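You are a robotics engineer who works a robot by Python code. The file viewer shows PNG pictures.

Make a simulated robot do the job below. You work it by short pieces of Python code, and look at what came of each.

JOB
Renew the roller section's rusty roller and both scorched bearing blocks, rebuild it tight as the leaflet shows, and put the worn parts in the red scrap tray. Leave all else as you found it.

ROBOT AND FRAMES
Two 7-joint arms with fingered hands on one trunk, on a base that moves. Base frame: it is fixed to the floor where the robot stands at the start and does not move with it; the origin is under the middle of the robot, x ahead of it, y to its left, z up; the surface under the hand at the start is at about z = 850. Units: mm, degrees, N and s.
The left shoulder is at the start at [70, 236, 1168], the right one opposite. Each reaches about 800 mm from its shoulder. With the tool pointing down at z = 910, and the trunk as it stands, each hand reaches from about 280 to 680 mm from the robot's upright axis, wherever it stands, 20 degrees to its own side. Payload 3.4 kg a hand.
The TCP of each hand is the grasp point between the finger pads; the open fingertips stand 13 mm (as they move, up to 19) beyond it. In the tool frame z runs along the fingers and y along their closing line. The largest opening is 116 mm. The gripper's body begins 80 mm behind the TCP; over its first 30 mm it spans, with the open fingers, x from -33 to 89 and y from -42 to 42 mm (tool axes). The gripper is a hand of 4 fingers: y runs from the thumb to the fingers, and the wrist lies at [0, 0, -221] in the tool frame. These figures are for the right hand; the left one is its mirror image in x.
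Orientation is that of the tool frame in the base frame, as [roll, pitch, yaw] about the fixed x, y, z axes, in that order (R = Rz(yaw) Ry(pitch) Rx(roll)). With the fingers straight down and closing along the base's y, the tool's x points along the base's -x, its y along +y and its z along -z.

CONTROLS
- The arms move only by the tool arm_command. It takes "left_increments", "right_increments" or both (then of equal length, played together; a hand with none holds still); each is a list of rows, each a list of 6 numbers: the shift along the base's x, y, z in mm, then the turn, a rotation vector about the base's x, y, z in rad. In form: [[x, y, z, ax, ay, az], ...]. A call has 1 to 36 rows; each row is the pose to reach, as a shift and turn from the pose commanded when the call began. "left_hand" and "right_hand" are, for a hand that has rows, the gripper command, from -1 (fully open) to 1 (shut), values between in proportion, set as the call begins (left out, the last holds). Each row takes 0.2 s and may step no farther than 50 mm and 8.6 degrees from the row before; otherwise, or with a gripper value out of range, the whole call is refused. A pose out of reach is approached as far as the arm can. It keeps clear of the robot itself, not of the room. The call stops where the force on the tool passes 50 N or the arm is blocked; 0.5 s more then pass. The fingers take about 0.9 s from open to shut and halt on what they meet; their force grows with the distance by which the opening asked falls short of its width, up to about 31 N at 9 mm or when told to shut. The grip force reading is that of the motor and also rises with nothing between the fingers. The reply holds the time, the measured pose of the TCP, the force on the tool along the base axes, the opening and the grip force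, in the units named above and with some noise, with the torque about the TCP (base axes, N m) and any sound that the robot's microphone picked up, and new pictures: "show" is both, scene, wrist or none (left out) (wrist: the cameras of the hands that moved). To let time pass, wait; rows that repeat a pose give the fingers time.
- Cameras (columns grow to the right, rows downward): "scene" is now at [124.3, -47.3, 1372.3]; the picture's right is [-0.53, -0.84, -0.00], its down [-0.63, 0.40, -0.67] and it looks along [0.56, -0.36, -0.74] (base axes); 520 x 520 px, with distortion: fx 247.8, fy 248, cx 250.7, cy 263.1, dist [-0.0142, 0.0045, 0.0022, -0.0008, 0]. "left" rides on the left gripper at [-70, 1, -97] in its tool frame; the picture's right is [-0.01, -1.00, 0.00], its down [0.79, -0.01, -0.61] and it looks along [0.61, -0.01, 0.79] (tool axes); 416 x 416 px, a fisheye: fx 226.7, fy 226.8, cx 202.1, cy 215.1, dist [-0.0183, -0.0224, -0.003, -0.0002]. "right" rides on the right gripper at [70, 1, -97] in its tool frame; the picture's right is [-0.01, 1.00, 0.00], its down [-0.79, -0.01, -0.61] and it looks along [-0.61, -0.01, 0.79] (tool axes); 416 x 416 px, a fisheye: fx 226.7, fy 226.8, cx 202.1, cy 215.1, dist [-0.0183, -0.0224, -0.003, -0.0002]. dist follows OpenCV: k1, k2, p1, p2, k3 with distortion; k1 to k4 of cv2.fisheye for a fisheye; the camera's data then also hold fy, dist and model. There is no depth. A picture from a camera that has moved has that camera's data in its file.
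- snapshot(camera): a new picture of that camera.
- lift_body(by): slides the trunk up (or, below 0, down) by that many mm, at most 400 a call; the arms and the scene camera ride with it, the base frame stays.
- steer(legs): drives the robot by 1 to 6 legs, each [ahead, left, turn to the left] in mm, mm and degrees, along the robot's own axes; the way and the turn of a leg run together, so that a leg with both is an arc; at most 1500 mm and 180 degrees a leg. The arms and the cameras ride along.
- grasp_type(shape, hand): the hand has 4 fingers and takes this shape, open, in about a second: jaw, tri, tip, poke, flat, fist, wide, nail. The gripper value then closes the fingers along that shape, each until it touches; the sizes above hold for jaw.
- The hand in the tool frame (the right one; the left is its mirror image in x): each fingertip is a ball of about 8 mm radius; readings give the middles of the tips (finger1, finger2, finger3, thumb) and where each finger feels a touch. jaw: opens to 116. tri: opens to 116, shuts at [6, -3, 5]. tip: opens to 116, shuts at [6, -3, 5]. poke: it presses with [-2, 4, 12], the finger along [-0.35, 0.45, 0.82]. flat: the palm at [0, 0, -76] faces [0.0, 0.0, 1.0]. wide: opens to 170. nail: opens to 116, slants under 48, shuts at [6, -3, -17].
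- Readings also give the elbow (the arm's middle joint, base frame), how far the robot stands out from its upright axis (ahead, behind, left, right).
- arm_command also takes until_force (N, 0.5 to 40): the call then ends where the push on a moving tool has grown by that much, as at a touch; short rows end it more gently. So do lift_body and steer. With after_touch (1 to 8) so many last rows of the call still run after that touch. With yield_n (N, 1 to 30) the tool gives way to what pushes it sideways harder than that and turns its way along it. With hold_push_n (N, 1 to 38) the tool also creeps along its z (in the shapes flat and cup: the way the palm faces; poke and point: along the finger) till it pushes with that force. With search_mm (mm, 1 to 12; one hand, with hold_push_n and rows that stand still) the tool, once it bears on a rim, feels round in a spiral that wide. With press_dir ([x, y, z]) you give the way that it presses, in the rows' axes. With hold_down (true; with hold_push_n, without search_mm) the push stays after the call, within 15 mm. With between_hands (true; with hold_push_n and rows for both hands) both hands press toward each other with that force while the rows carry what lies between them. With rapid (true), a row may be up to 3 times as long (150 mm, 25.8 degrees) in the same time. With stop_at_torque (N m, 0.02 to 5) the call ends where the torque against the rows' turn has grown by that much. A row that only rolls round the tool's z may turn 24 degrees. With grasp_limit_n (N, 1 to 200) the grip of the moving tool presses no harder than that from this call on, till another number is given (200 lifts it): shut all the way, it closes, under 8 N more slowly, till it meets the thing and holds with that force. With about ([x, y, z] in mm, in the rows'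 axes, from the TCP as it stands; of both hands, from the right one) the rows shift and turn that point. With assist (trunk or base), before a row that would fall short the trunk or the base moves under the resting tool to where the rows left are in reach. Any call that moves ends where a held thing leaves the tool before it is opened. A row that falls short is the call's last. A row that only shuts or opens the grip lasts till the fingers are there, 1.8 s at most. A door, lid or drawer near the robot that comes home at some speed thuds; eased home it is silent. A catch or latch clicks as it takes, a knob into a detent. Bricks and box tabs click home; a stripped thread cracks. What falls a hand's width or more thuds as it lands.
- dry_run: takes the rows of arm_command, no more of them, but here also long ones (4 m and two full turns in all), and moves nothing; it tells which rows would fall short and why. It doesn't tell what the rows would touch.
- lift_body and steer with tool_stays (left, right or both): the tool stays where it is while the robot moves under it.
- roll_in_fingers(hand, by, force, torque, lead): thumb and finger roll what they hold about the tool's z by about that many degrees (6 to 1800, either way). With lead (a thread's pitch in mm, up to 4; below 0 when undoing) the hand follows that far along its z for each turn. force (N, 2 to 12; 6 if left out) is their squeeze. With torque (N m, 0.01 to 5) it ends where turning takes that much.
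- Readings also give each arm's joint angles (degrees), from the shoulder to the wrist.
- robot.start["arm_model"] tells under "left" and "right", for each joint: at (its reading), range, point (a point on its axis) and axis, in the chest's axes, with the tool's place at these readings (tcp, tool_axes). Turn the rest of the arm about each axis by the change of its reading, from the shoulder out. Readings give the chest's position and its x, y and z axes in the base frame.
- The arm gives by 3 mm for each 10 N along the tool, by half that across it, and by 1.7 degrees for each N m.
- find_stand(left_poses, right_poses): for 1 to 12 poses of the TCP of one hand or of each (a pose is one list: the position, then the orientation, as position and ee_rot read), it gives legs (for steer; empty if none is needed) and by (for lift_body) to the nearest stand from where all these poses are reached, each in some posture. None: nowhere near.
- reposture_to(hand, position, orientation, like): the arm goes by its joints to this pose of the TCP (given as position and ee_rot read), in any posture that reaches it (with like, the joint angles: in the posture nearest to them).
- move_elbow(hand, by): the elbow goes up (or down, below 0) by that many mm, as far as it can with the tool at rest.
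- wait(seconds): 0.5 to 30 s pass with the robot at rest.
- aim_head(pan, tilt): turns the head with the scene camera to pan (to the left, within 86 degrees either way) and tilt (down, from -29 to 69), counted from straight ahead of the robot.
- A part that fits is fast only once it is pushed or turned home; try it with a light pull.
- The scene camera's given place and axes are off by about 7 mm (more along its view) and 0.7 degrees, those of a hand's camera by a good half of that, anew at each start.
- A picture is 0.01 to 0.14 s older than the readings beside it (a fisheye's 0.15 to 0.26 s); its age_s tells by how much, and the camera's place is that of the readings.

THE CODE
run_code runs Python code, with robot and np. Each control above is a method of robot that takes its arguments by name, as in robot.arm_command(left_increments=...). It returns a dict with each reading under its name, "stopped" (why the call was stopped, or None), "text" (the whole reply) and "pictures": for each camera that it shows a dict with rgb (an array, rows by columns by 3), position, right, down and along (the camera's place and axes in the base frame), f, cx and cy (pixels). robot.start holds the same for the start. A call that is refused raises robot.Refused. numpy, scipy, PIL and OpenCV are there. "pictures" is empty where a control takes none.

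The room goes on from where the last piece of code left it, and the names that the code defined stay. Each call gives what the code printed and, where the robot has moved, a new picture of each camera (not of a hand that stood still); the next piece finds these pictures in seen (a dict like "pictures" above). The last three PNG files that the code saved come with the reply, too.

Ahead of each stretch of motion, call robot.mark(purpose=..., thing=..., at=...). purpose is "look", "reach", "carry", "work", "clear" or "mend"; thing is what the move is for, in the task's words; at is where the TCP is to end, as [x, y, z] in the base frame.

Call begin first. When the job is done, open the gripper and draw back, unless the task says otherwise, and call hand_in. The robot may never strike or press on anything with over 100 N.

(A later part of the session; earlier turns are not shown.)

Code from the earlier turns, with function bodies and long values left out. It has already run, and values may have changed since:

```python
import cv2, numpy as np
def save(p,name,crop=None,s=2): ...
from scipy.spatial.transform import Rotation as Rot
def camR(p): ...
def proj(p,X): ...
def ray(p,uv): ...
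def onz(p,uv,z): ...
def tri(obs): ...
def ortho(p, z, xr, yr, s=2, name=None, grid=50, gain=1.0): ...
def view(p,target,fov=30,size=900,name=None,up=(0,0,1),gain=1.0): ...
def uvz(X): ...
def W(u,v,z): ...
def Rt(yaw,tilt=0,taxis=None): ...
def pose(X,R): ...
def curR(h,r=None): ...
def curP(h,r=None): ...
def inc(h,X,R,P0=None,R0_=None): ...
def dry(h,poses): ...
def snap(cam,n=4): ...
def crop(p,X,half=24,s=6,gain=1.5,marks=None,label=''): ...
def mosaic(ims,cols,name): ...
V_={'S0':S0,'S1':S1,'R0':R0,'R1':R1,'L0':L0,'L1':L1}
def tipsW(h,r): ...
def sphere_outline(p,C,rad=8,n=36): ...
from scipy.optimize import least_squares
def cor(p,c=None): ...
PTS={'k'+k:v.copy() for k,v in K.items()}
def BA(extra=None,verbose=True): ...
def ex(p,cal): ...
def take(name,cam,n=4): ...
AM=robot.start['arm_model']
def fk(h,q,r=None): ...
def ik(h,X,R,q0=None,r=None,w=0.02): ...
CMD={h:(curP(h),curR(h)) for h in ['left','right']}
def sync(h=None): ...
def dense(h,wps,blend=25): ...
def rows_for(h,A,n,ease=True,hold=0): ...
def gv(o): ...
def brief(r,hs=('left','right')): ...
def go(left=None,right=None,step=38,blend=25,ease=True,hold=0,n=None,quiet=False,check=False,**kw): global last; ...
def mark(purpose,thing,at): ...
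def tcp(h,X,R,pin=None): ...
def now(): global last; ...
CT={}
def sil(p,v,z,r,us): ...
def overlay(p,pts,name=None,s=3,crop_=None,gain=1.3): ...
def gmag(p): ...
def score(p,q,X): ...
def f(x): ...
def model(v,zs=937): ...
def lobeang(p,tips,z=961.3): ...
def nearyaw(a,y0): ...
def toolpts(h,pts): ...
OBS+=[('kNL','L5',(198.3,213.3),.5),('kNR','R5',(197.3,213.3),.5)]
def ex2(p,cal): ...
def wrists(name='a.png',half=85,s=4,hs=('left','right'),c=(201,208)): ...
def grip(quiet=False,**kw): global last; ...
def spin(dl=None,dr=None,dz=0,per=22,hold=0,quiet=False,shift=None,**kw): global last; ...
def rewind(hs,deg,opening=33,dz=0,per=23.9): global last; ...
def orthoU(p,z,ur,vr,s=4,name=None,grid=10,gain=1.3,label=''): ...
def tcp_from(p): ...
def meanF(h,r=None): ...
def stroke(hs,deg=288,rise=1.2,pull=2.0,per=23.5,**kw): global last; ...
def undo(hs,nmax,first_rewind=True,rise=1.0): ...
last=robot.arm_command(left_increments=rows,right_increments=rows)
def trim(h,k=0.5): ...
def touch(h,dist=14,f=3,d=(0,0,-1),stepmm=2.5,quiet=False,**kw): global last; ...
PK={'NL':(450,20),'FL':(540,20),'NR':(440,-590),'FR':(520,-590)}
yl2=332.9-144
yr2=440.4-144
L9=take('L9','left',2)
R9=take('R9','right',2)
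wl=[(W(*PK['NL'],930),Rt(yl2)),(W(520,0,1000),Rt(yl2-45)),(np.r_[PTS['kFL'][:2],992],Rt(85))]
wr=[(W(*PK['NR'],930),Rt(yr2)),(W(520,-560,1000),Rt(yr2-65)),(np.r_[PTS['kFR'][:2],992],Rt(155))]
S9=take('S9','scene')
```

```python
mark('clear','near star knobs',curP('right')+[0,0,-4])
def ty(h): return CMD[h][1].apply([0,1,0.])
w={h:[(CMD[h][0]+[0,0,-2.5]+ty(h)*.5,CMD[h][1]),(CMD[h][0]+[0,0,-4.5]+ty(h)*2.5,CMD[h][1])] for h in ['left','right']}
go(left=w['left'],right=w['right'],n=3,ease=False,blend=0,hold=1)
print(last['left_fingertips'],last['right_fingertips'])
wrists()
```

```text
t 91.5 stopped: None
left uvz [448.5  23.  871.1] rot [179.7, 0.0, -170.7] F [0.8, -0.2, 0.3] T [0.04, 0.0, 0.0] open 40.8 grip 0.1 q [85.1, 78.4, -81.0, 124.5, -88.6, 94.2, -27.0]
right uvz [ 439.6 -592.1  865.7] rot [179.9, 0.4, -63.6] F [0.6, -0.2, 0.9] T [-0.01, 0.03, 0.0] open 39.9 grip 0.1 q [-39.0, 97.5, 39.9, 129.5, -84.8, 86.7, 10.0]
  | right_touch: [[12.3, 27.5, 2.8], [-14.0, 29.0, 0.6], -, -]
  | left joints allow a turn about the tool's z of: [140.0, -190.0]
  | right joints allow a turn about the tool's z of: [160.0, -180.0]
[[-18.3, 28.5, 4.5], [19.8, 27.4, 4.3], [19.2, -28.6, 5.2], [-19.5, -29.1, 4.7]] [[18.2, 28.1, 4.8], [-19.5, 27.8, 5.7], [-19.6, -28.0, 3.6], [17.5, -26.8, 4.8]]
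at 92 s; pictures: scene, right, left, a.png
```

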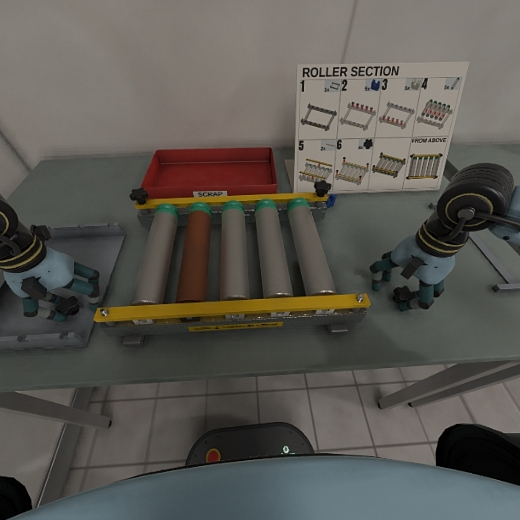

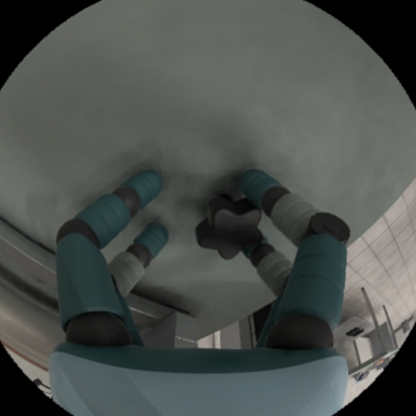

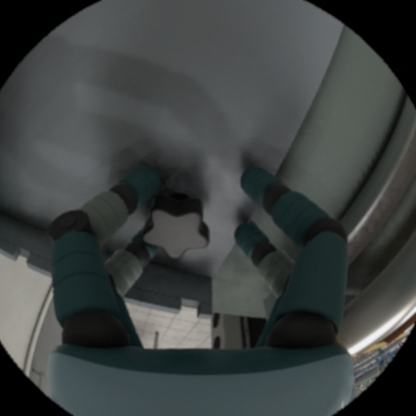

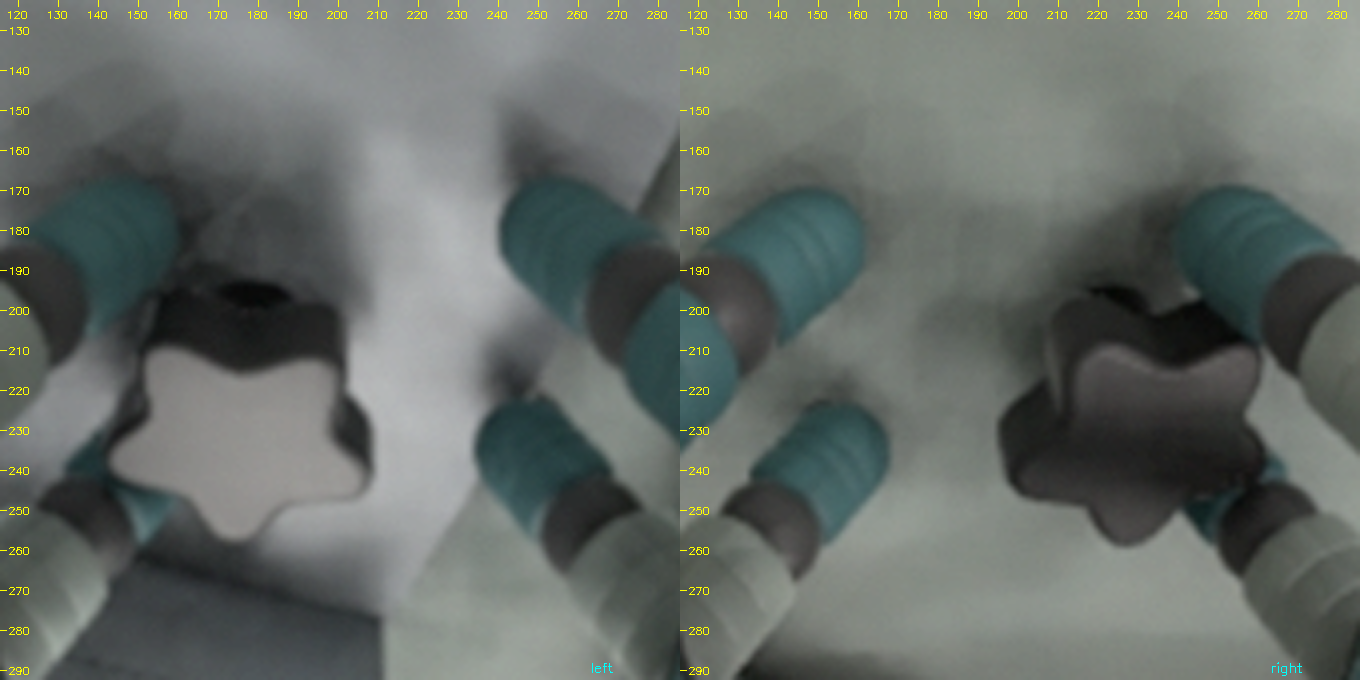

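```python
R10=take('R10','right',8);S10=take('S10','scene',8)
mosaic([crop(R10,(228,222),48,7,gain=2.6),crop(cor(S10),W(*PK['NR'],868),24,14,gain=2.6)],2,'a.png')
print(uvz(tcp_from(R10)[0]))
```

```text
[ 437.4 -592.1  865.8]
at 92 s; pictures: a.png
```

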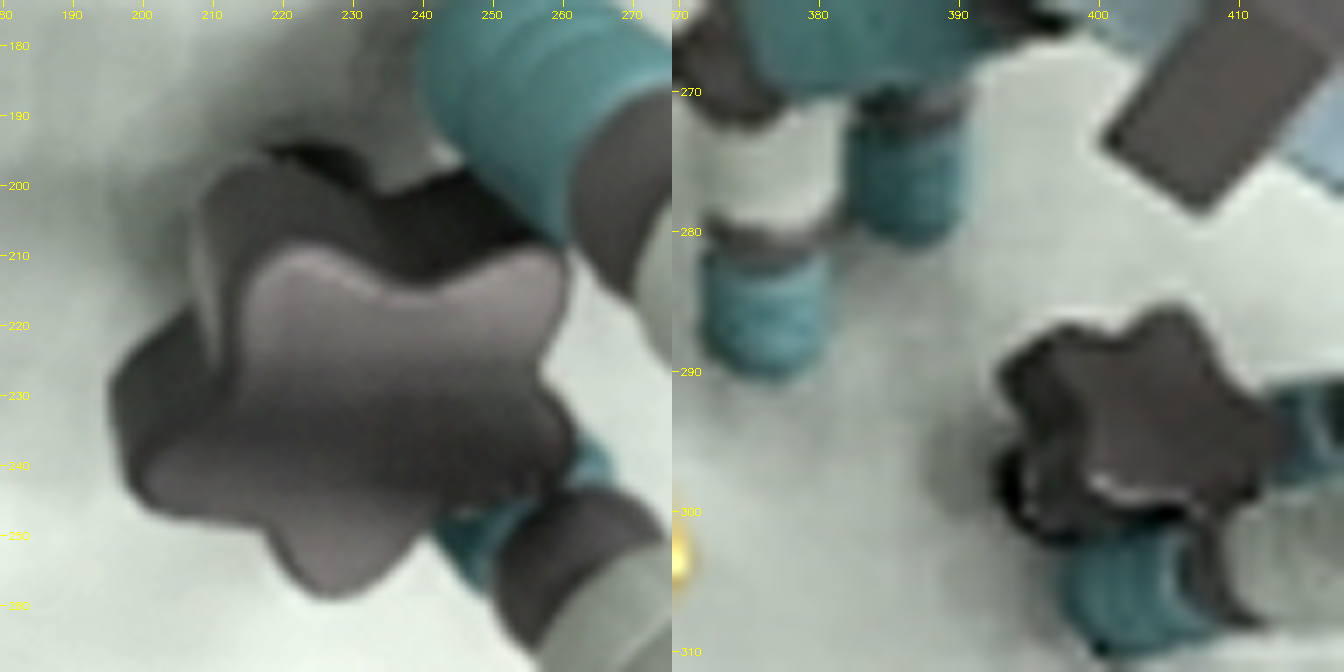

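```python
def toolcam(h):
    p=dict(V_['R0' if h=='right' else 'L0']); M=CT[h][1].T
    p['position']=CT[h][0].copy(); p['right'],p['down'],p['along']=M; return cor(p)
def starfit(q,tips,x0,Rr=18.3):
    # tips in order round the star; returns centre, normal (tool frame, +z down)
    best=None
    for sg in (1,-1):
      for a0 in range(0,360,72):
        def f(x):
            an=x[3]+sg*np.arange(len(tips))*2*np.pi/5; Pp=np.c_[Rr*np.cos(an),Rr*np.sin(an),np.zeros(len(an))]
            return (proj(q,x[:3]+Rot.from_rotvec([x[4],x[5],0]).apply(Pp))-np.array(tips)).ravel()
        s=least_squares(f,np.r_[x0,np.radians(a0),0,0])
        if best is None or s.cost<best.cost: best=s
    x=best.x; return x[:3].round(1),round(np.degrees(x[3])%72,1),np.degrees(x[4:]).round(1),best.fun.round(1)
qr=toolcam('right'); ql=toolcam('left')
print(starfit(qr,[(219,210),(259.5,211),(261,240),(227,259),(199.5,243)],[0,15,-8]))
print(starfit(ql,[(154,210),(197,214),(208,243),(174,257.5),(143,238)],[0,15,-8]))
```

```text
(array([-2.3, 17.3, -8.8]), np.float64(43.4), array([10.5, -1.6]), array([-0.2,  0.2,  0.3, -0.6, -0.4,  0.7,  0.1, -0.5,  0.2,  0.2]))
(array([ 5.1, 12.8, -8.7]), np.float64(5.2), array([ 0.6, -1.4]), array([-0.5, -0.1,  0.8, -0.6, -1.1,  0.9,  0.6, -0.9,  0.3,  0.6]))
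at 92 s; pictures: none, as the robot has not moved
```

```python
mark('mend','near right star knob',curP('right')+[0,0,8])
go(right=[(CMD['right'][0]+[0,0,8],CMD['right'][1])],n=4,ease=False)
R11=take('R11','right',4);S11=take('S11','scene',4)
mosaic([crop(R11,(222,218),48,7,gain=2.6),crop(cor(S11),W(*PK['NR'],868),24,14,gain=2.6)],2,'a.png')
```

```text
t 92.9 stopped: None
right uvz [ 438.6 -591.8  874.1] rot [180.0, 0.4, -63.6] F [0.1, 0.8, 0.2] T [0.0, -0.03, 0.01] open 40.2 grip 0.0 q [-37.9, 97.5, 40.5, 129.6, -83.6, 88.0, 10.0]
  | right_touch: [[11.8, 27.3, 3.7], [-14.7, 29.0, 1.4], -, -]
  | right joints allow a turn about the tool's z of: [160.0, -180.0]
at 93 s; pictures: scene, right, a.png
```

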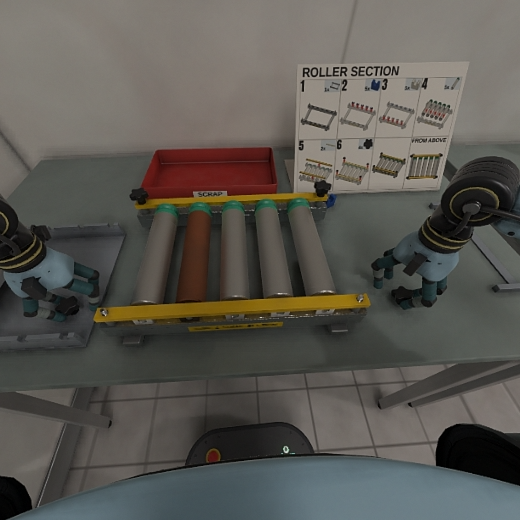

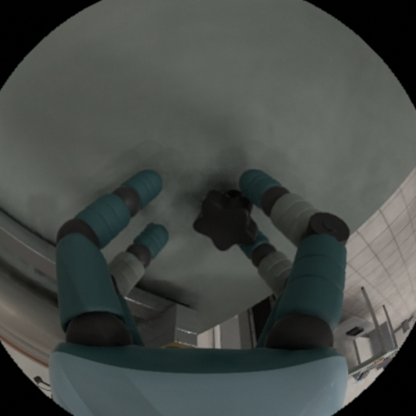

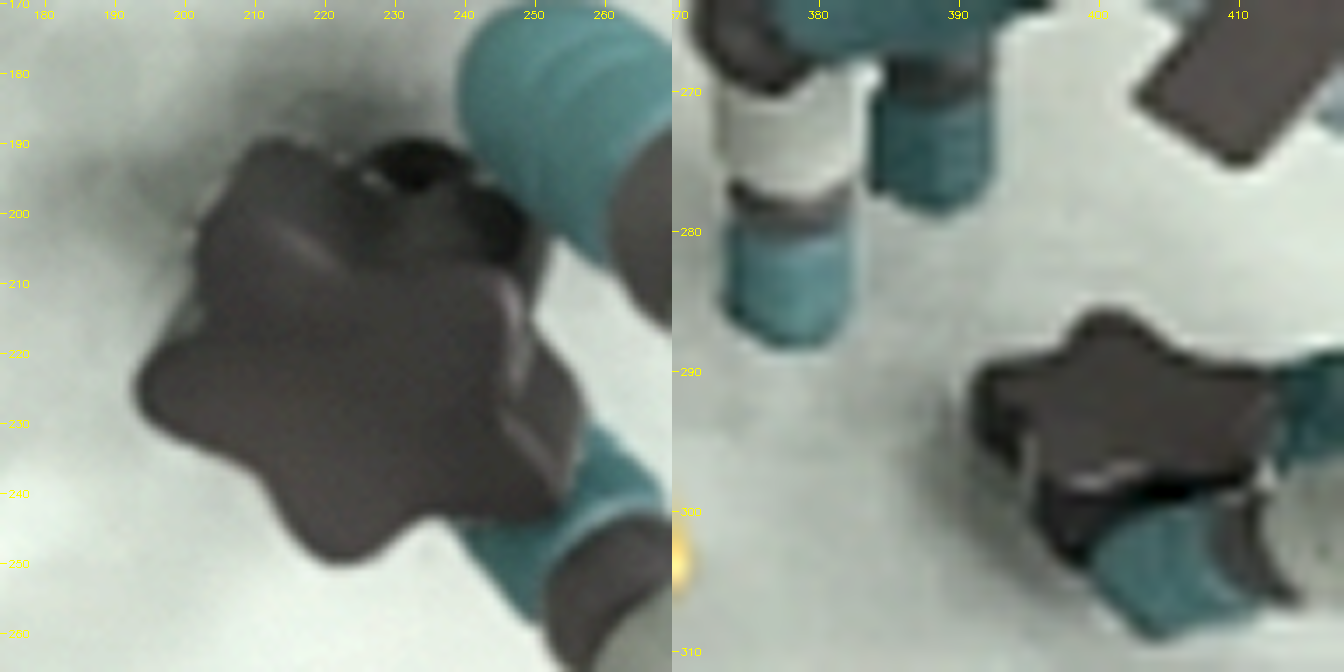

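```python
print(starfit(qr,[(207,201),(245,209),(252,241),(222,250),(193,225)],[0,15,-8]))
print(starfit(qr,[(213,201),(255,206),(257,237),(223,251),(194,231)],[0,15,-8]))
print(uvz(CMD['right'][0]),uvz(tcp_from(R11)[0]),last['right_fingertips'])
```

```text
(array([-5.3, 12.6,  0.8]), np.float64(36.8), array([159.5,   2.7]), array([-1. , -0.9,  0.6,  0.2, -0.1,  0.3, -1.1, -1. ,  1.5,  1.4]))
(array([-0.7, 14.8, -4.8]), np.float64(42.9), array([-0.5, -0.8]), array([-0.4, -0.1,  0.2, -0.2,  0. ,  0.3, -0.5, -0.3,  0.7,  0.4]))
[ 438.  -591.8  874.1] [ 437.  -591.7  874.9] [[18.2, 28.1, 4.8], [-20.0, 29.6, 4.7], [-19.6, -28.0, 3.6], [17.5, -26.8, 4.8]]
at 93 s; pictures: none, as the robot has not moved
```

```python
X0,Rr=CMD['right']; y=ty('right')
mark('mend','near right star knob',X0+[0,0,-11.5]+2*y)
go(right=[(X0+[0,0,-2.5]+3.5*y,Rr),(X0+[0,0,-5.8]+6*y,Rr),(X0+[0,0,-11.5]+2*y,Rr)],n=6,ease=False,blend=0,hold=2)
R11=take('R11','right',4);S11=take('S11','scene',4)
mosaic([crop(R11,(222,228),48,7,gain=2.6),crop(cor(S11),W(*PK['NR'],868),24,14,gain=2.6)],2,'a.png')
```

```text
t 95.0 stopped: None
right uvz [ 435.4 -591.6  863.6] rot [180.0, 0.4, -63.6] F [-0.4, 0.0, 2.4] T [-0.04, 0.02, 0.03] open 40.2 grip 0.0 q [-38.6, 96.6, 39.3, 130.3, -85.4, 86.9, 10.1]
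  | left_mean force: [-0.19, 0.15, 0.0]
  | right_mean force: [-0.33, -0.26, 1.27]
  | right_touch: [[17.6, 28.7, 8.2], [-13.8, 32.1, 7.7], -, [23.3, -30.0, 13.4]]
  | right joints allow a turn about the tool's z of: [160.0, -180.0]
at 95 s; pictures: scene, right, a.png
```

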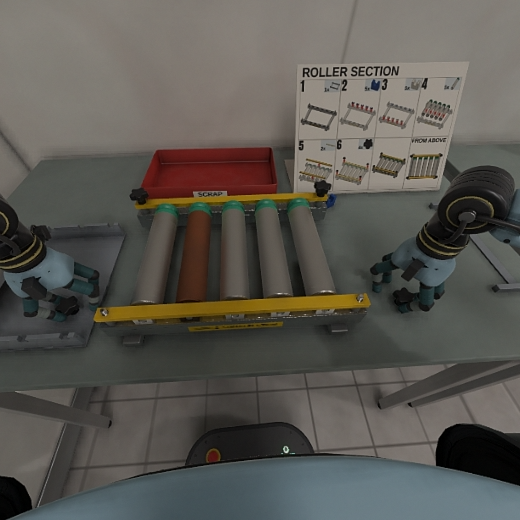

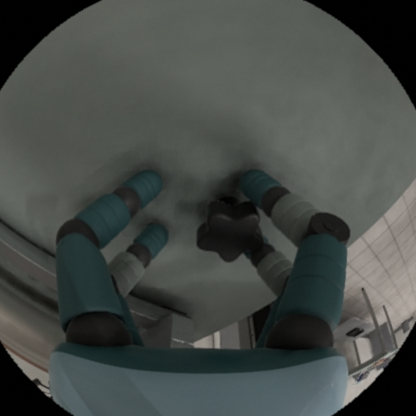

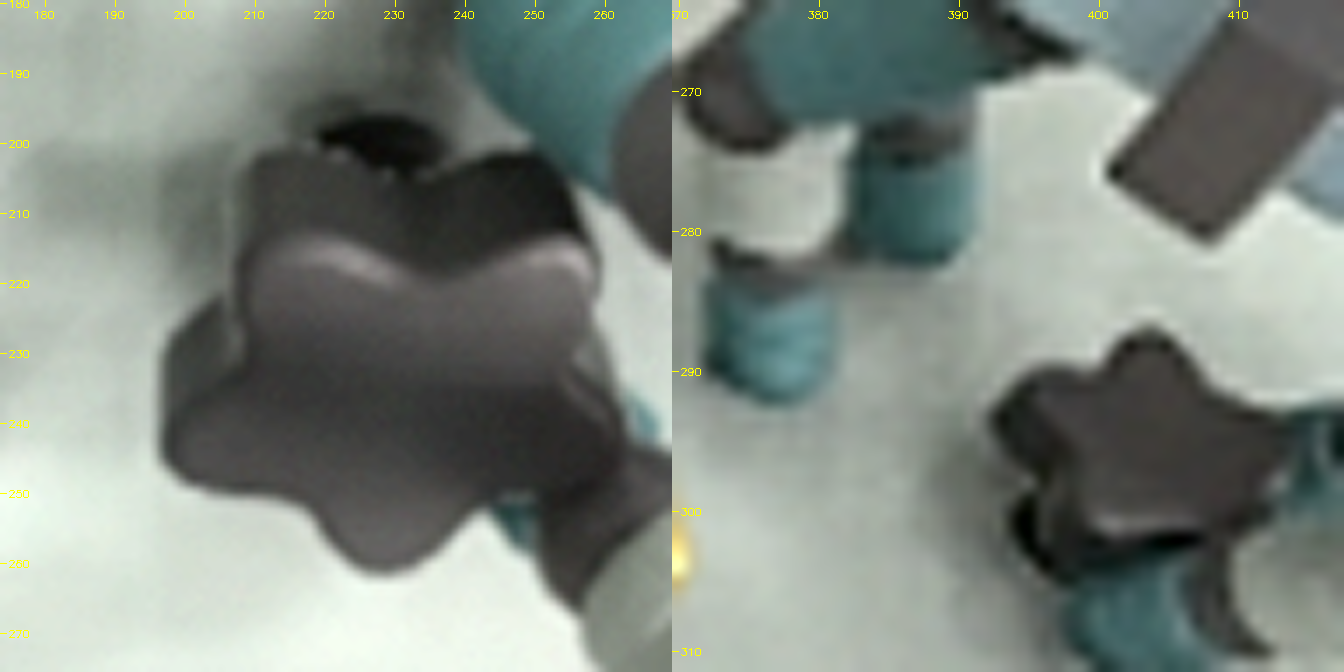

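```python
X0,Rr=CMD['right']
mark('mend','near right star knob',X0+6*y)
go(right=[(X0+[0,0,.7]+6*y,Rr)],n=3,ease=False,hold=1)
R11=take('R11','right',4);S11=take('S11','scene',4)
mosaic([crop(R11,(222,228),48,7,gain=2.6),crop(cor(S11),W(*PK['NR'],868),24,14,gain=2.6)],2,'a.png')
```

```text
t 96.0 stopped: None
right uvz [ 432.5 -598.6  864.5] rot [180.0, 0.4, -63.6] F [-0.3, 0.2, -0.2] T [0.03, 0.0, -0.02] open 40.6 grip 0.2 q [-37.8, 94.3, 39.2, 130.9, -86.3, 88.6, 9.4]
  | right joints allow a turn about the tool's z of: [160.0, -180.0]
at 96 s; pictures: scene, right, a.png
```

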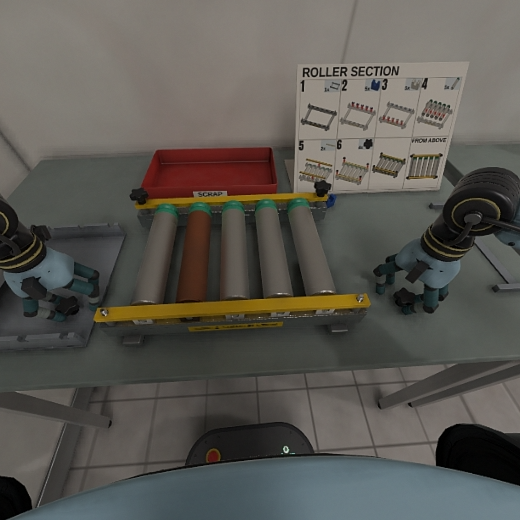

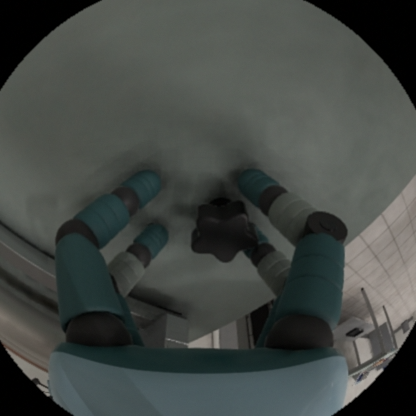

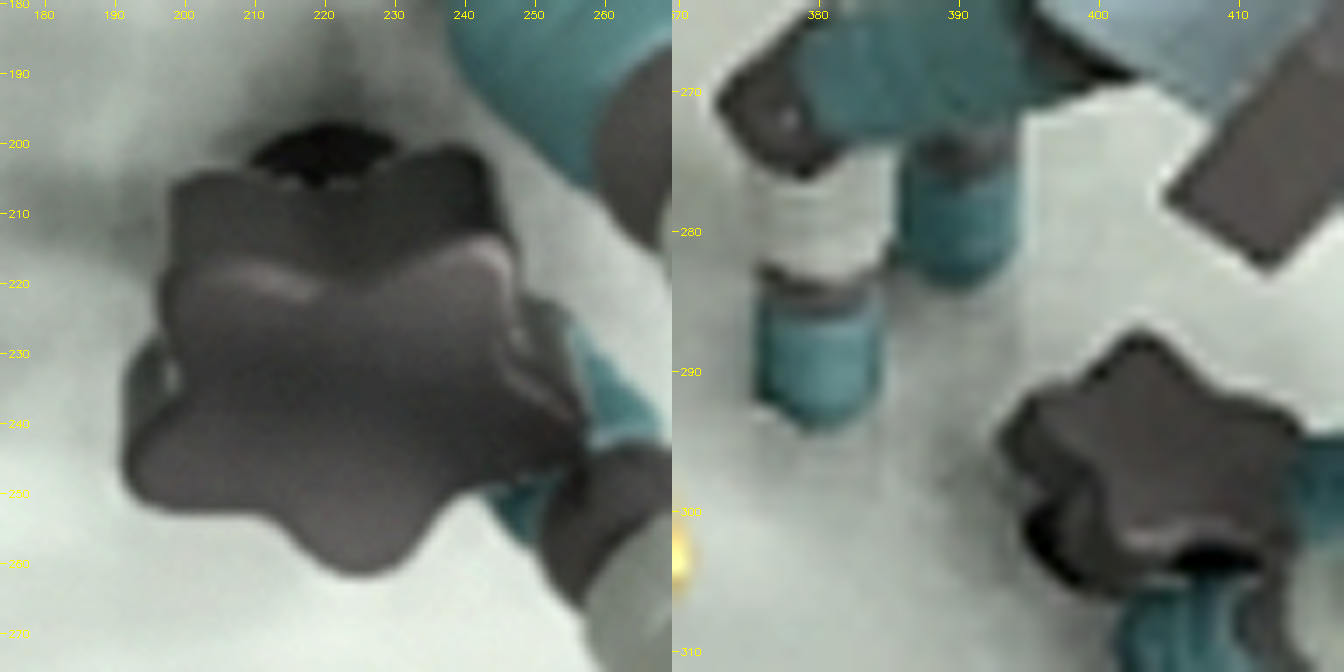

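```python
print(starfit(qr,[(200,217),(245,214),(257,243),(226,262),(192,249)],[0,10,-8]))
mark('reach','far star knobs',np.r_[PTS['kFL'][:2],992])
xl=CMD['left'][0]; xr=CMD['right'][0]
wl=[(xl+[0,0,1],Rt(yl2)),(xl+[0,0,60],Rt(yl2)),(W(520,0,1000),Rt(yl2-45)),(np.r_[PTS['kFL'][:2],992],Rt(85))]
wr=[(xr+[0,0,1],Rt(yr2)),(xr+[0,0,60],Rt(yr2)),(W(480,-600,1015),Rt(yr2-50))]
grip(left_hand=gv(56),right_hand=gv(56),quiet=True)
go(left=wl,right=wr,step=42)
q0=np.array(last['right_joint angles'])
Xh=np.r_[PTS['kFR'][:2],1005]
q1,e=ik('right',Xh,Rt(155),q0=[90,30,-75,58,-88,103,135]); print(q1,e)
for t in np.linspace(0,1,9): 
    p,Rq,pts=fk('right',q0+t*(q1-q0)); print(uvz(p),Rq.apply([0,0,1]).round(2),uvz(pts[3]))
```

```text
(array([ -3.5,  12.2, -11. ]), np.float64(29.5), array([-0.2, -1. ]), array([-0.1,  0.4,  0.1, -0.5,  0.1,  0.3, -0.3, -0. ,  0.2, -0.2]))
t 100.8 stopped: None
left uvz [654.8 -78.8 991.1] rot [180.0, 0.2, 85.5] F [1.1, 0.4, 0.1] T [0.03, 0.04, 0.0] open 55.8 grip 0.1 q [102.2, 24.8, -83.4, 56.0, -87.1, 105.6, -144.5]
right uvz [ 479.8 -600.8 1016.2] rot [179.8, 0.5, -113.5] F [0.3, -0.4, -0.5] T [0.02, 0.02, -0.01] open 55.6 grip 0.1 q [-26.7, 112.6, 47.7, 110.5, -63.8, 99.3, 52.6]
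  | left joints allow a turn about the tool's z of: [20.0, -320.0]
  | right joints allow a turn about the tool's z of: [120.0, -220.0]
[100.   26.9 -76.3  58.2 -91.9 110.1 139.4] 0.0
[ 477.2 -597.3 1016.2] [ 0.    0.01 -1.  ] [ 227.8 -762.8 1174.7]
[ 483.  -670.4 1015.2] [ 0.08  0.12 -0.99] [ 192.3 -783.9 1137.4]
[ 487.2 -712.3  988.6] [ 0.15  0.25 -0.96] [ 181.4 -793.  1088.2]
[ 504.2 -714.8  950. ] [ 0.17  0.39 -0.9 ] [ 197.7 -789.2 1040.3]
[ 535.7 -680.9  918.4] [ 0.13  0.5  -0.86] [ 237.4 -772.5 1007.2]
[ 573.1 -623.3  906.7] [ 0.06  0.53 -0.85] [ 290.3 -744.2  998.4]
[ 606.9 -560.2  918. ] [-0.03  0.46 -0.89] [ 343.5 -706.3 1017.7]
[ 634.  -508.6  950.1] [-0.06  0.28 -0.96] [ 384.  -661.6 1062. ]
[ 655.7 -479.  1004.8] [-0.  0. -1.] [ 402.  -612.8 1122.8]
at 101 s; pictures: scene, right, left
```

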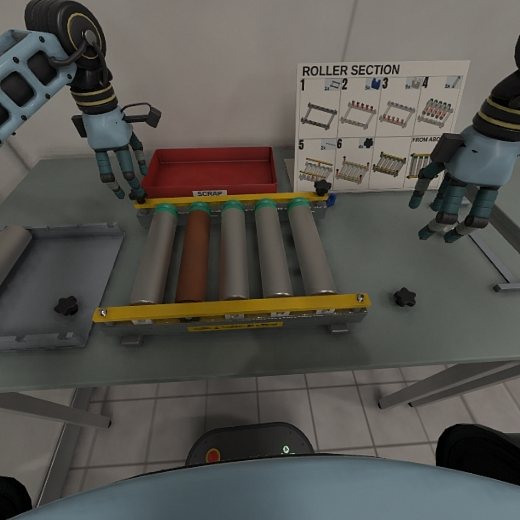

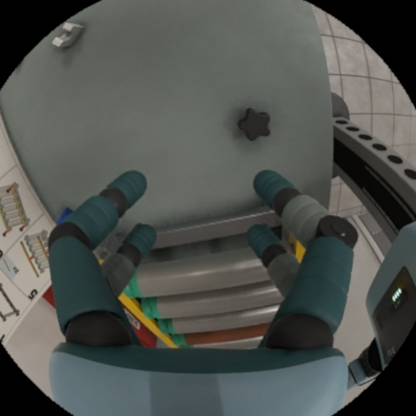

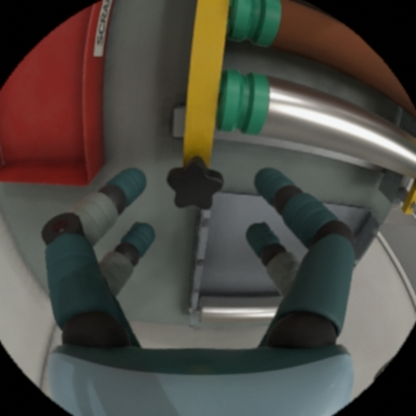

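```python
def selfmotion(h,X,R,q0,dirn,steps=25,ds=12):
    q=np.array(q0,float); out=[]
    def J(q):
        p0,R0_,_=fk(h,q); cols=[]
        for i in range(7):
            d=np.zeros(7); d[i]=.05; p,Rq,_=fk(h,q+d); cols.append(np.r_[p-p0,(Rq*R0_.inv()).as_rotvec()*300]/.05)
        return np.array(cols).T
    n=np.linalg.svd(J(q))[2][-1]
    if (fk(h,q+n)[2][3][2]-fk(h,q)[2][3][2])*dirn<0: n=-n
    for s in range(steps):
        q=q+n*ds
        for k in range(4):
            p,Rq,_=fk(h,q); q=q-np.linalg.pinv(J(q))@np.r_[p-X,(Rq*R.inv()).as_rotvec()*300]
        n2=np.linalg.svd(J(q))[2][-1]; n=n2 if n2@n>0 else -n2
        out.append((q.copy(),fk(h,q)[2][3]))
    return out
X,Rr,_=fk('right',q0)
for q,e in selfmotion('right',X,Rr,q0,-1,16,15): print(q.round(0),uvz(e))
```

```text
[-36. 110.  58. 111. -66. 103.  54.] [ 235.  -766.6 1158.4]
[-45. 109.  69. 111. -69. 106.  55.] [ 241.5 -768.7 1144.5]
[-55. 108.  80. 111. -71. 108.  56.] [ 247.6 -769.7 1132.1]
[-64. 108.  91. 111. -72. 111.  57.] [ 253.5 -769.9 1120.3]
[-74. 108. 102. 111. -74. 113.  58.] [ 259.6 -769.2 1108.5]
[-83. 109. 113. 111. -76. 116.  59.] [ 266.2 -767.7 1096.1]
[-93. 111. 124. 111. -78. 119.  60.] [ 273.8 -764.9 1082.3]
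[-102.  113.  135.  111.  -81.  123.   61.] [ 283.1 -760.1 1066.2]
[-109.  117.  145.  111.  -85.  128.   61.] [ 294.6 -752.  1047.2]
[-116.  123.  155.  111.  -89.  134.   62.] [ 308.7 -738.9 1025.5]
[-120.  130.  163.  111.  -95.  141.   61.] [ 324.6 -719.9 1002.9]
[-123.  138.  170.  111. -102.  148.   60.] [ 340.5 -695.7  982.8]
[-124.  145.  175.  111. -111.  154.   56.] [ 354.2 -669.9  967.8]
[-125.  151.  179.  111. -121.  159.   50.] [ 364.6 -646.6  958.3]
[-125.  156.  182.  111. -131.  163.   42.] [ 371.8 -627.7  953. ]
[-125.  159.  184.  111. -143.  165.   33.] [ 376.9 -612.5  950. ]
at 101 s; pictures: none, as the robot has not moved
```

```python
res=[]
for Xe,yaw in [(W(560,-600,1030),200),(W(520,-600,1040),200),(W(600,-560,1040),180),(W(655,-479,1040),155),(W(500,-620,1050),220),(W(600,-560,1080),180)]:
    qe,e=ik('right',Xe,Rt(yaw),q0=[100,45,-76,90,-80,105,100])
    for q,el in [(qe,None)]+selfmotion('right',Xe,Rt(yaw),qe,1,5,15):
        rg=np.array(AM['right']['range'])
        if (q<rg[:,0]+3).any() or (q>rg[:,1]-3).any(): continue
        ps=[fk('right',q0+t*(q-q0)) for t in np.linspace(0,1,13)]
        Pp=np.array([uvz(p[0]) for p in ps])
        print(uvz(Xe),yaw,q.round(0),'minz',Pp[:,2].min(),'v',Pp[:,1].min(),Pp[:,1].max(),'tilt',round(max(np.degrees(np.arccos(-p[1].apply([0,0,1])[2])) for p in ps)))
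```

```text
code47:10: RuntimeWarning: invalid value encountered in arccos
  print(uvz(Xe),yaw,q.round(0),'minz',Pp[:,2].min(),'v',Pp[:,1].min(),Pp[:,1].max(),'tilt',round(max(np.degrees(np.arccos(-p[1].apply([0,0,1])[2])) for p in ps)))
[ 560. -600. 1030.] 200 [112.  58. -88.  88. -78. 111.  95.] minz 970.5 v -694.8 -597.3 tilt 21
[ 560. -600. 1030.] 200 [120.  58. -99.  88. -74. 107.  94.] minz 967.1 v -689.4 -594.2 tilt 23
[ 560. -600. 1030.] 200 [ 129.   56. -110.   88.  -70.  103.   92.] minz 963.4 v -682.7 -584.7 tilt 25
[ 560. -600. 1030.] 200 [ 136.   54. -121.   88.  -65.   99.   90.] minz 959.4 v -675.3 -568.0 tilt 28
[ 560. -600. 1030.] 200 [ 143.   51. -132.   88.  -60.   95.   88.] minz 955.1 v -669.1 -548.7 tilt 31
[ 520. -600. 1040.] 200 [119.  64. -93.  97. -73. 112.  99.] minz 986.2 v -683.3 -597.3 tilt 19
[ 520. -600. 1040.] 200 [ 128.   63. -104.   97.  -70.  108.   97.] minz 983.3 v -679.4 -593.2 tilt 21
[ 520. -600. 1040.] 200 [ 137.   62. -115.   97.  -67.  105.   96.] minz 980.1 v -673.9 -583.5 tilt 23
[ 520. -600. 1040.] 200 [ 145.   59. -126.   97.  -63.  101.   94.] minz 976.7 v -668.6 -568.2 tilt 26
[ 520. -600. 1040.] 200 [ 153.   56. -136.   97.  -59.   96.   92.] minz 972.4 v -663.0 -549.2 tilt 28
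[ 600. -560. 1040.] 180 [113.  46. -90.  75. -78. 110. 114.] minz 955.1 v -698.2 -560.0 tilt 27
[ 600. -560. 1040.] 180 [ 120.   45. -101.   75.  -72.  105.  113.] minz 952.3 v -689.6 -552.5 tilt 30
[ 600. -560. 1040.] 180 [ 127.   44. -112.   75.  -66.  101.  111.] minz 949.0 v -681.6 -541.0 tilt 33
[ 600. -560. 1040.] 180 [ 133.   42. -122.   75.  -60.   97.  109.] minz 945.4 v -674.6 -521.7 tilt 36
[ 600. -560. 1040.] 180 [ 139.   38. -133.   75.  -53.   93.  106.] minz 941.6 v -666.4 -500.8 tilt 40
[ 655. -479. 1040.] 155 [107.  24. -82.  53. -86. 111. 137.] minz 917.3 v -716.3 -478.9 tilt 36
[ 655. -479. 1040.] 155 [112.  25. -93.  53. -78. 107. 137.] minz 915.6 v -704.6 -479.0 tilt 39
[ 655. -479. 1040.] 155 [ 117.   24. -103.   53.  -69.  103.  135.] minz 913.4 v -696.3 -472.6 tilt 42
[ 655. -479. 1040.] 155 [ 121.   23. -114.   53.  -61.   99.  134.] minz 910.6 v -687.6 -463.2 tilt 46
[ 655. -479. 1040.] 155 [ 126.   20. -124.   53.  -52.   96.  131.] minz 907.4 v -678.1 -446.1 tilt 49
[ 655. -479. 1040.] 155 [ 130.   17. -134.   53.  -43.   93.  128.] minz 903.8 v -667.9 -428.5 tilt 53
[ 500. -620. 1050.] 220 [ 138.   67. -112.  100.  -68.  109.   75.] minz 991.1 v -679.5 -597.3 tilt 20
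[ 500. -620. 1050.] 220 [ 147.   65. -123.  100.  -65.  106.   74.] minz 987.4 v -674.1 -595.4 tilt 22
[ 500. -620. 1050.] 220 [ 155.   62. -134.  100.  -61.  102.   72.] minz 982.7 v -668.6 -579.9 tilt 25
[ 600. -560. 1080.] 180 [122.  42. -98.  69. -72. 111. 111.] minz 963.7 v -696.2 -554.6 tilt 32
[ 600. -560. 1080.] 180 [ 128.   41. -109.   69.  -66.  107.  109.] minz 960.0 v -687.2 -545.1 tilt 34
[ 600. -560. 1080.] 180 [ 134.   39. -120.   69.  -59.  102.  107.] minz 954.9 v -680.1 -526.7 tilt 38
[ 600. -560. 1080.] 180 [ 140.   36. -130.   69.  -52.   98.  104.] minz 949.7 v -671.9 -507.1 tilt 41
[ 600. -560. 1080.] 180 [ 144.   32. -141.   69.  -44.   95.  101.] minz 944.3 v -662.4 -482.5 tilt 45
at 101 s; pictures: none, as the robot has not moved
```

```python
Xe=W(528,-595,1035); mark('reach','far star knobs',np.r_[PTS['kFR'][:2],992])
last=robot.reposture_to(hand='right',position=[float(t) for t in Xe],orientation=[180,0,-160],like=[120,62,-95,95,-73,110,98]); brief(last)
CMD['right']=(Xe,Rt(200))
wr=[(W(620,-510,1015),Rt(170)),(np.r_[PTS['kFR'][:2],992],Rt(155))]
go(right=wr,check=True)
```

```text
t 105.1 stopped: None
left uvz [655.3 -78.8 991.2] rot [179.9, 0.2, 85.1] F [0.1, 0.6, -0.2] T [0.02, 0.03, -0.02] open 55.8 grip 0.0 q [101.9, 25.1, -83.5, 56.5, -87.2, 105.2, -144.7]
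right uvz [ 527.8 -595.5 1033.9] rot [179.8, 0.0, -160.2] F [-0.2, 0.2, 0.0] T [0.01, 0.0, -0.02] open 55.6 grip 0.2 q [119.2, 62.9, -94.0, 97.3, -73.4, 109.8, 99.3]
9 rows: ['every row is in reach']
at 105 s; pictures: scene, right
```

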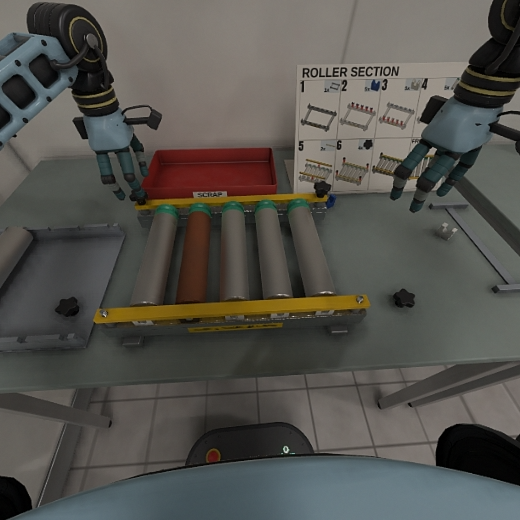

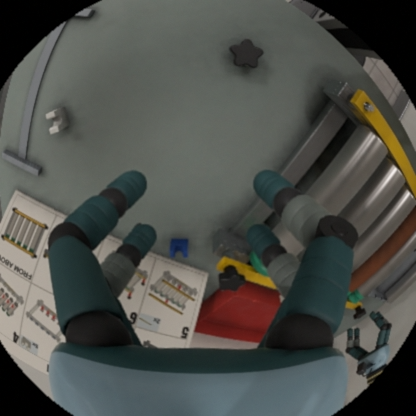

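```python
R12=take('R12','right');S12=take('S12','scene')
go(right=wr)
R13=take('R13','right');L13=take('L13','left')
mosaic([crop(cor(p),PTS['k'+k],36,9,marks=[PTS['k'+k]],gain=2) for p,k in ((L13,'FL'),(R13,'FR'))],2,'a.png')
print([proj(cor(p),PTS['k'+k]) for p,k in ((L13,'FL'),(R13,'FR'))])
print(uvz(tcp_from(L13)[0]),uvz(tcp_from(R13)[0]),uvz(CMD['left'][0]),uvz(CMD['right'][0]))
```

```text
t 107.6 stopped: None
right uvz [ 653.9 -479.   992. ] rot [-179.7, 0.0, 154.9] F [0.2, -0.4, 0.1] T [0.01, 0.02, 0.02] open 55.6 grip 0.1 q [111.3, 29.1, -100.2, 62.4, -73.9, 98.9, 140.2]
  | right joints allow a turn about the tool's z of: [30.0, -310.0]
[array([[199.53637691, 185.45629644]]), array([[201.86357219, 188.39227643]])]
[656.1 -79.6 992.3] [ 654.7 -478.9  993. ] [656.3 -79.2 992. ] [ 655.6 -478.8  992. ]
at 108 s; pictures: scene, right, a.png
```

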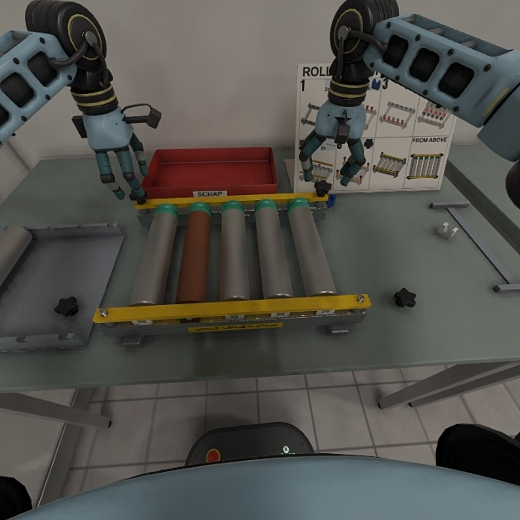

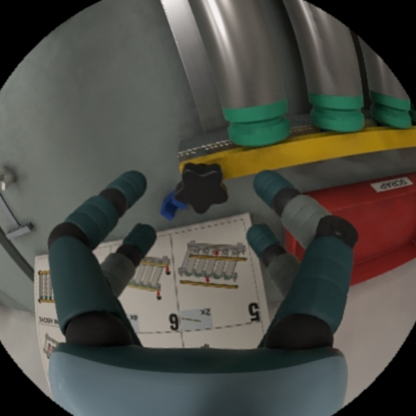

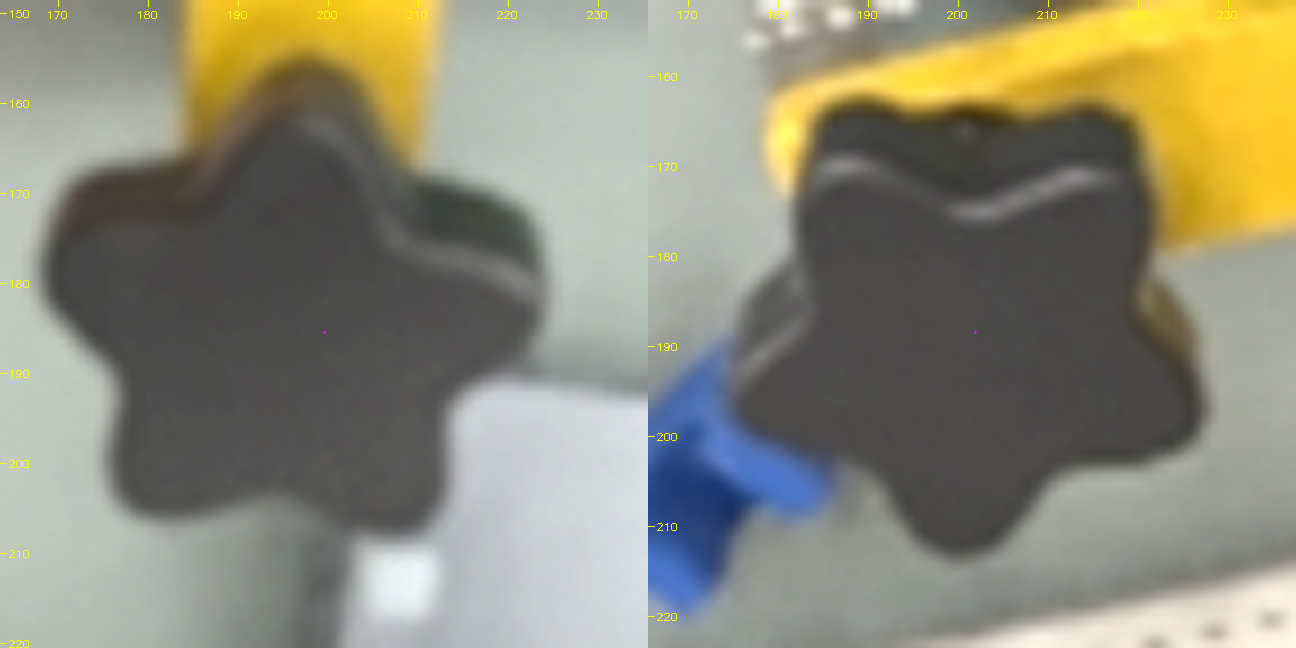

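```python
tFL=[(197,161.5),(223,182),(210,207.5),(178.5,205),(169,178)]; tFR=[(186,170),(218,171.5),(227.5,197),(200,213.5),(174.5,195)]
OBS=[(n,v,uv,(1.3 if v in('L5','R5') else 1.0 if v in ('L4','R4') else max(s,.7))) for n,v,uv,s in OBS]
OBS+=[('kFL','L13',tuple(np.mean(tFL,0)),1.2),('kFR','R13',tuple(np.mean(tFR,0)),1.2)]
BA(ex2)
qr=toolcam('right'); ql=toolcam('left')
aFL=lobeang(L13,tFL,958.8); aFR=lobeang(R13,tFR,958.8); print(aFL,uvz(aFL[2]),aFR,uvz(aFR[2]))
print(starfit(ql,tFL,[0,0,33]),starfit(qr,tFR,[0,0,33]))
```

```text
scene [ 0.23 -1.9  -8.46 -0.04  0.03  0.17]
right [ 1.78 -5.78 -0.65 -0.21  0.08 -0.42]
left [ 0.94 -3.9  -0.55  0.12 -0.01  0.13]
kFL [ 637.5 -182.9  958.4] [658.5 -78.6 958.4] [0.8 0.7 0.9]
kFR [ 572.1 -578.   958.4] [ 657.2 -479.1  958.4] [0.9 0.7 0.9]
kNL [ 370.9 -138.8  958.4] [388.3 -77.7 958.4] [0.6 0.5 0.9]
kNR [ 305.7 -533.5  958.5] [ 387.1 -477.8  958.5] [0.7 0.6 0.9]
big res [('kFL', 'S1', [0.3, -1.1]), ('kNR', 'R3', [-1.2, -0.2])]
(np.float64(45.00941617750841), np.float64(18.66001668939528), array([ 638.57810043, -182.07654275,  958.8       ])) [659.5 -77.6 958.8] (np.float64(44.36596047133385), np.float64(18.445888186882637), array([ 571.80678238, -578.58505217,  958.8       ])) [ 657.  -479.7  958.8]
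(array([ 0.6,  3.5, 31.6]), np.float64(39.6), array([2.2, 1.2]), array([ 0. ,  0.1,  0. , -0. , -0.1, -0. ,  0.2,  0.1, -0.1, -0.1])) (array([-2.4, -0.1, 34.3]), np.float64(38.4), array([-0.5, -0.8]), array([-0.9, -0.6,  1. , -0.7, -1.2,  1.3,  0.2, -1.3,  0.9,  1.3]))
at 108 s; pictures: none, as the robot has not moved
```

```python
KF={'left':W(659,-78.1,955.8),'right':W(657.1,-479.3,955.8)}; YF={'left':81.,'right':152.4}
mark('reach','far star knobs',KF['right'])
go(left=[(KF['left']+[0,0,14],Rt(YF['left'])),(KF['left'],Rt(YF['left']))],right=[(KF['right']+[0,0,14],Rt(YF['right'])),(KF['right'],Rt(YF['right']))],n=4,blend=5,hold=1,left_hand=gv(36),right_hand=gv(36))
wrists('b.png')
t=last['time_s']
grip(left_hand=gv(9),right_hand=gv(9),grasp_limit_n=12); print(last['time_s']-t,last['left_fingertips'],last['right_fingertips'])
wrists()
```

```text
!! off by 3.0 left
t 109.1 stopped: None
left uvz [660.4 -80.8 955.8] rot [179.7, 0.2, 81.2] F [-0.7, 1.0, 0.7] T [0.02, 0.0, -0.02] open 35.0 grip 0.1 q [98.6, 26.4, -84.3, 59.2, -88.4, 101.6, -147.7]
right uvz [ 656.7 -480.2  956. ] rot [-179.8, -0.2, 152.7] F [0.1, 0.2, -1.1] T [-0.02, 0.02, 0.01] open 37.3 grip 0.0 q [108.1, 30.2, -101.3, 64.8, -75.2, 94.9, 143.2]
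  | left joints allow a turn about the tool's z of: [20.0, -320.0]
  | right joints allow a turn about the tool's z of: [30.0, -310.0]
t 110.5 stopped: None
left uvz [659.8 -79.3 955.7] rot [179.7, 0.2, 81.2] F [-1.2, 2.0, 0.7] T [-0.03, 0.02, -0.01] open 18.1 grip 8.5 q [98.6, 26.5, -84.3, 59.2, -88.4, 101.6, -147.7]
right uvz [ 657.1 -478.2  955.7] rot [-179.7, -0.1, 152.3] F [-1.2, -0.1, 0.2] T [-0.04, -0.03, 0.03] open 17.9 grip 7.7 q [108.1, 30.3, -101.3, 64.9, -75.2, 94.9, 143.7]
  | left_mean force: [-0.55, 0.89, -0.05]
  | left_touch: [[-16.1, 5.1, 2.0], [14.5, 12.0, 3.6], [15.5, -12.8, 3.6], [-16.9, -5.3, 1.5]]
  | right_mean force: [-0.99, 0.09, 0.07]
  | right_touch: [[15.5, 11.2, 4.5], [-15.8, 5.3, 3.3], [-16.0, -5.9, 2.1], [16.0, -12.5, 4.6]]
  | left joints allow a turn about the tool's z of: [20.0, -320.0]
  | right joints allow a turn about the tool's z of: [30.0, -310.0]
1.4000000000000057 [[-19.0, 9.1, 2.2], [19.1, 15.4, 4.1], [18.5, -17.7, 4.8], [-19.3, -12.1, 1.8]] [[19.8, 16.3, 3.7], [-18.9, 11.4, 2.8], [-18.9, -11.1, 2.6], [18.9, -15.9, 3.1]]
at 111 s; pictures: scene, right, left, b.png, a.png
```

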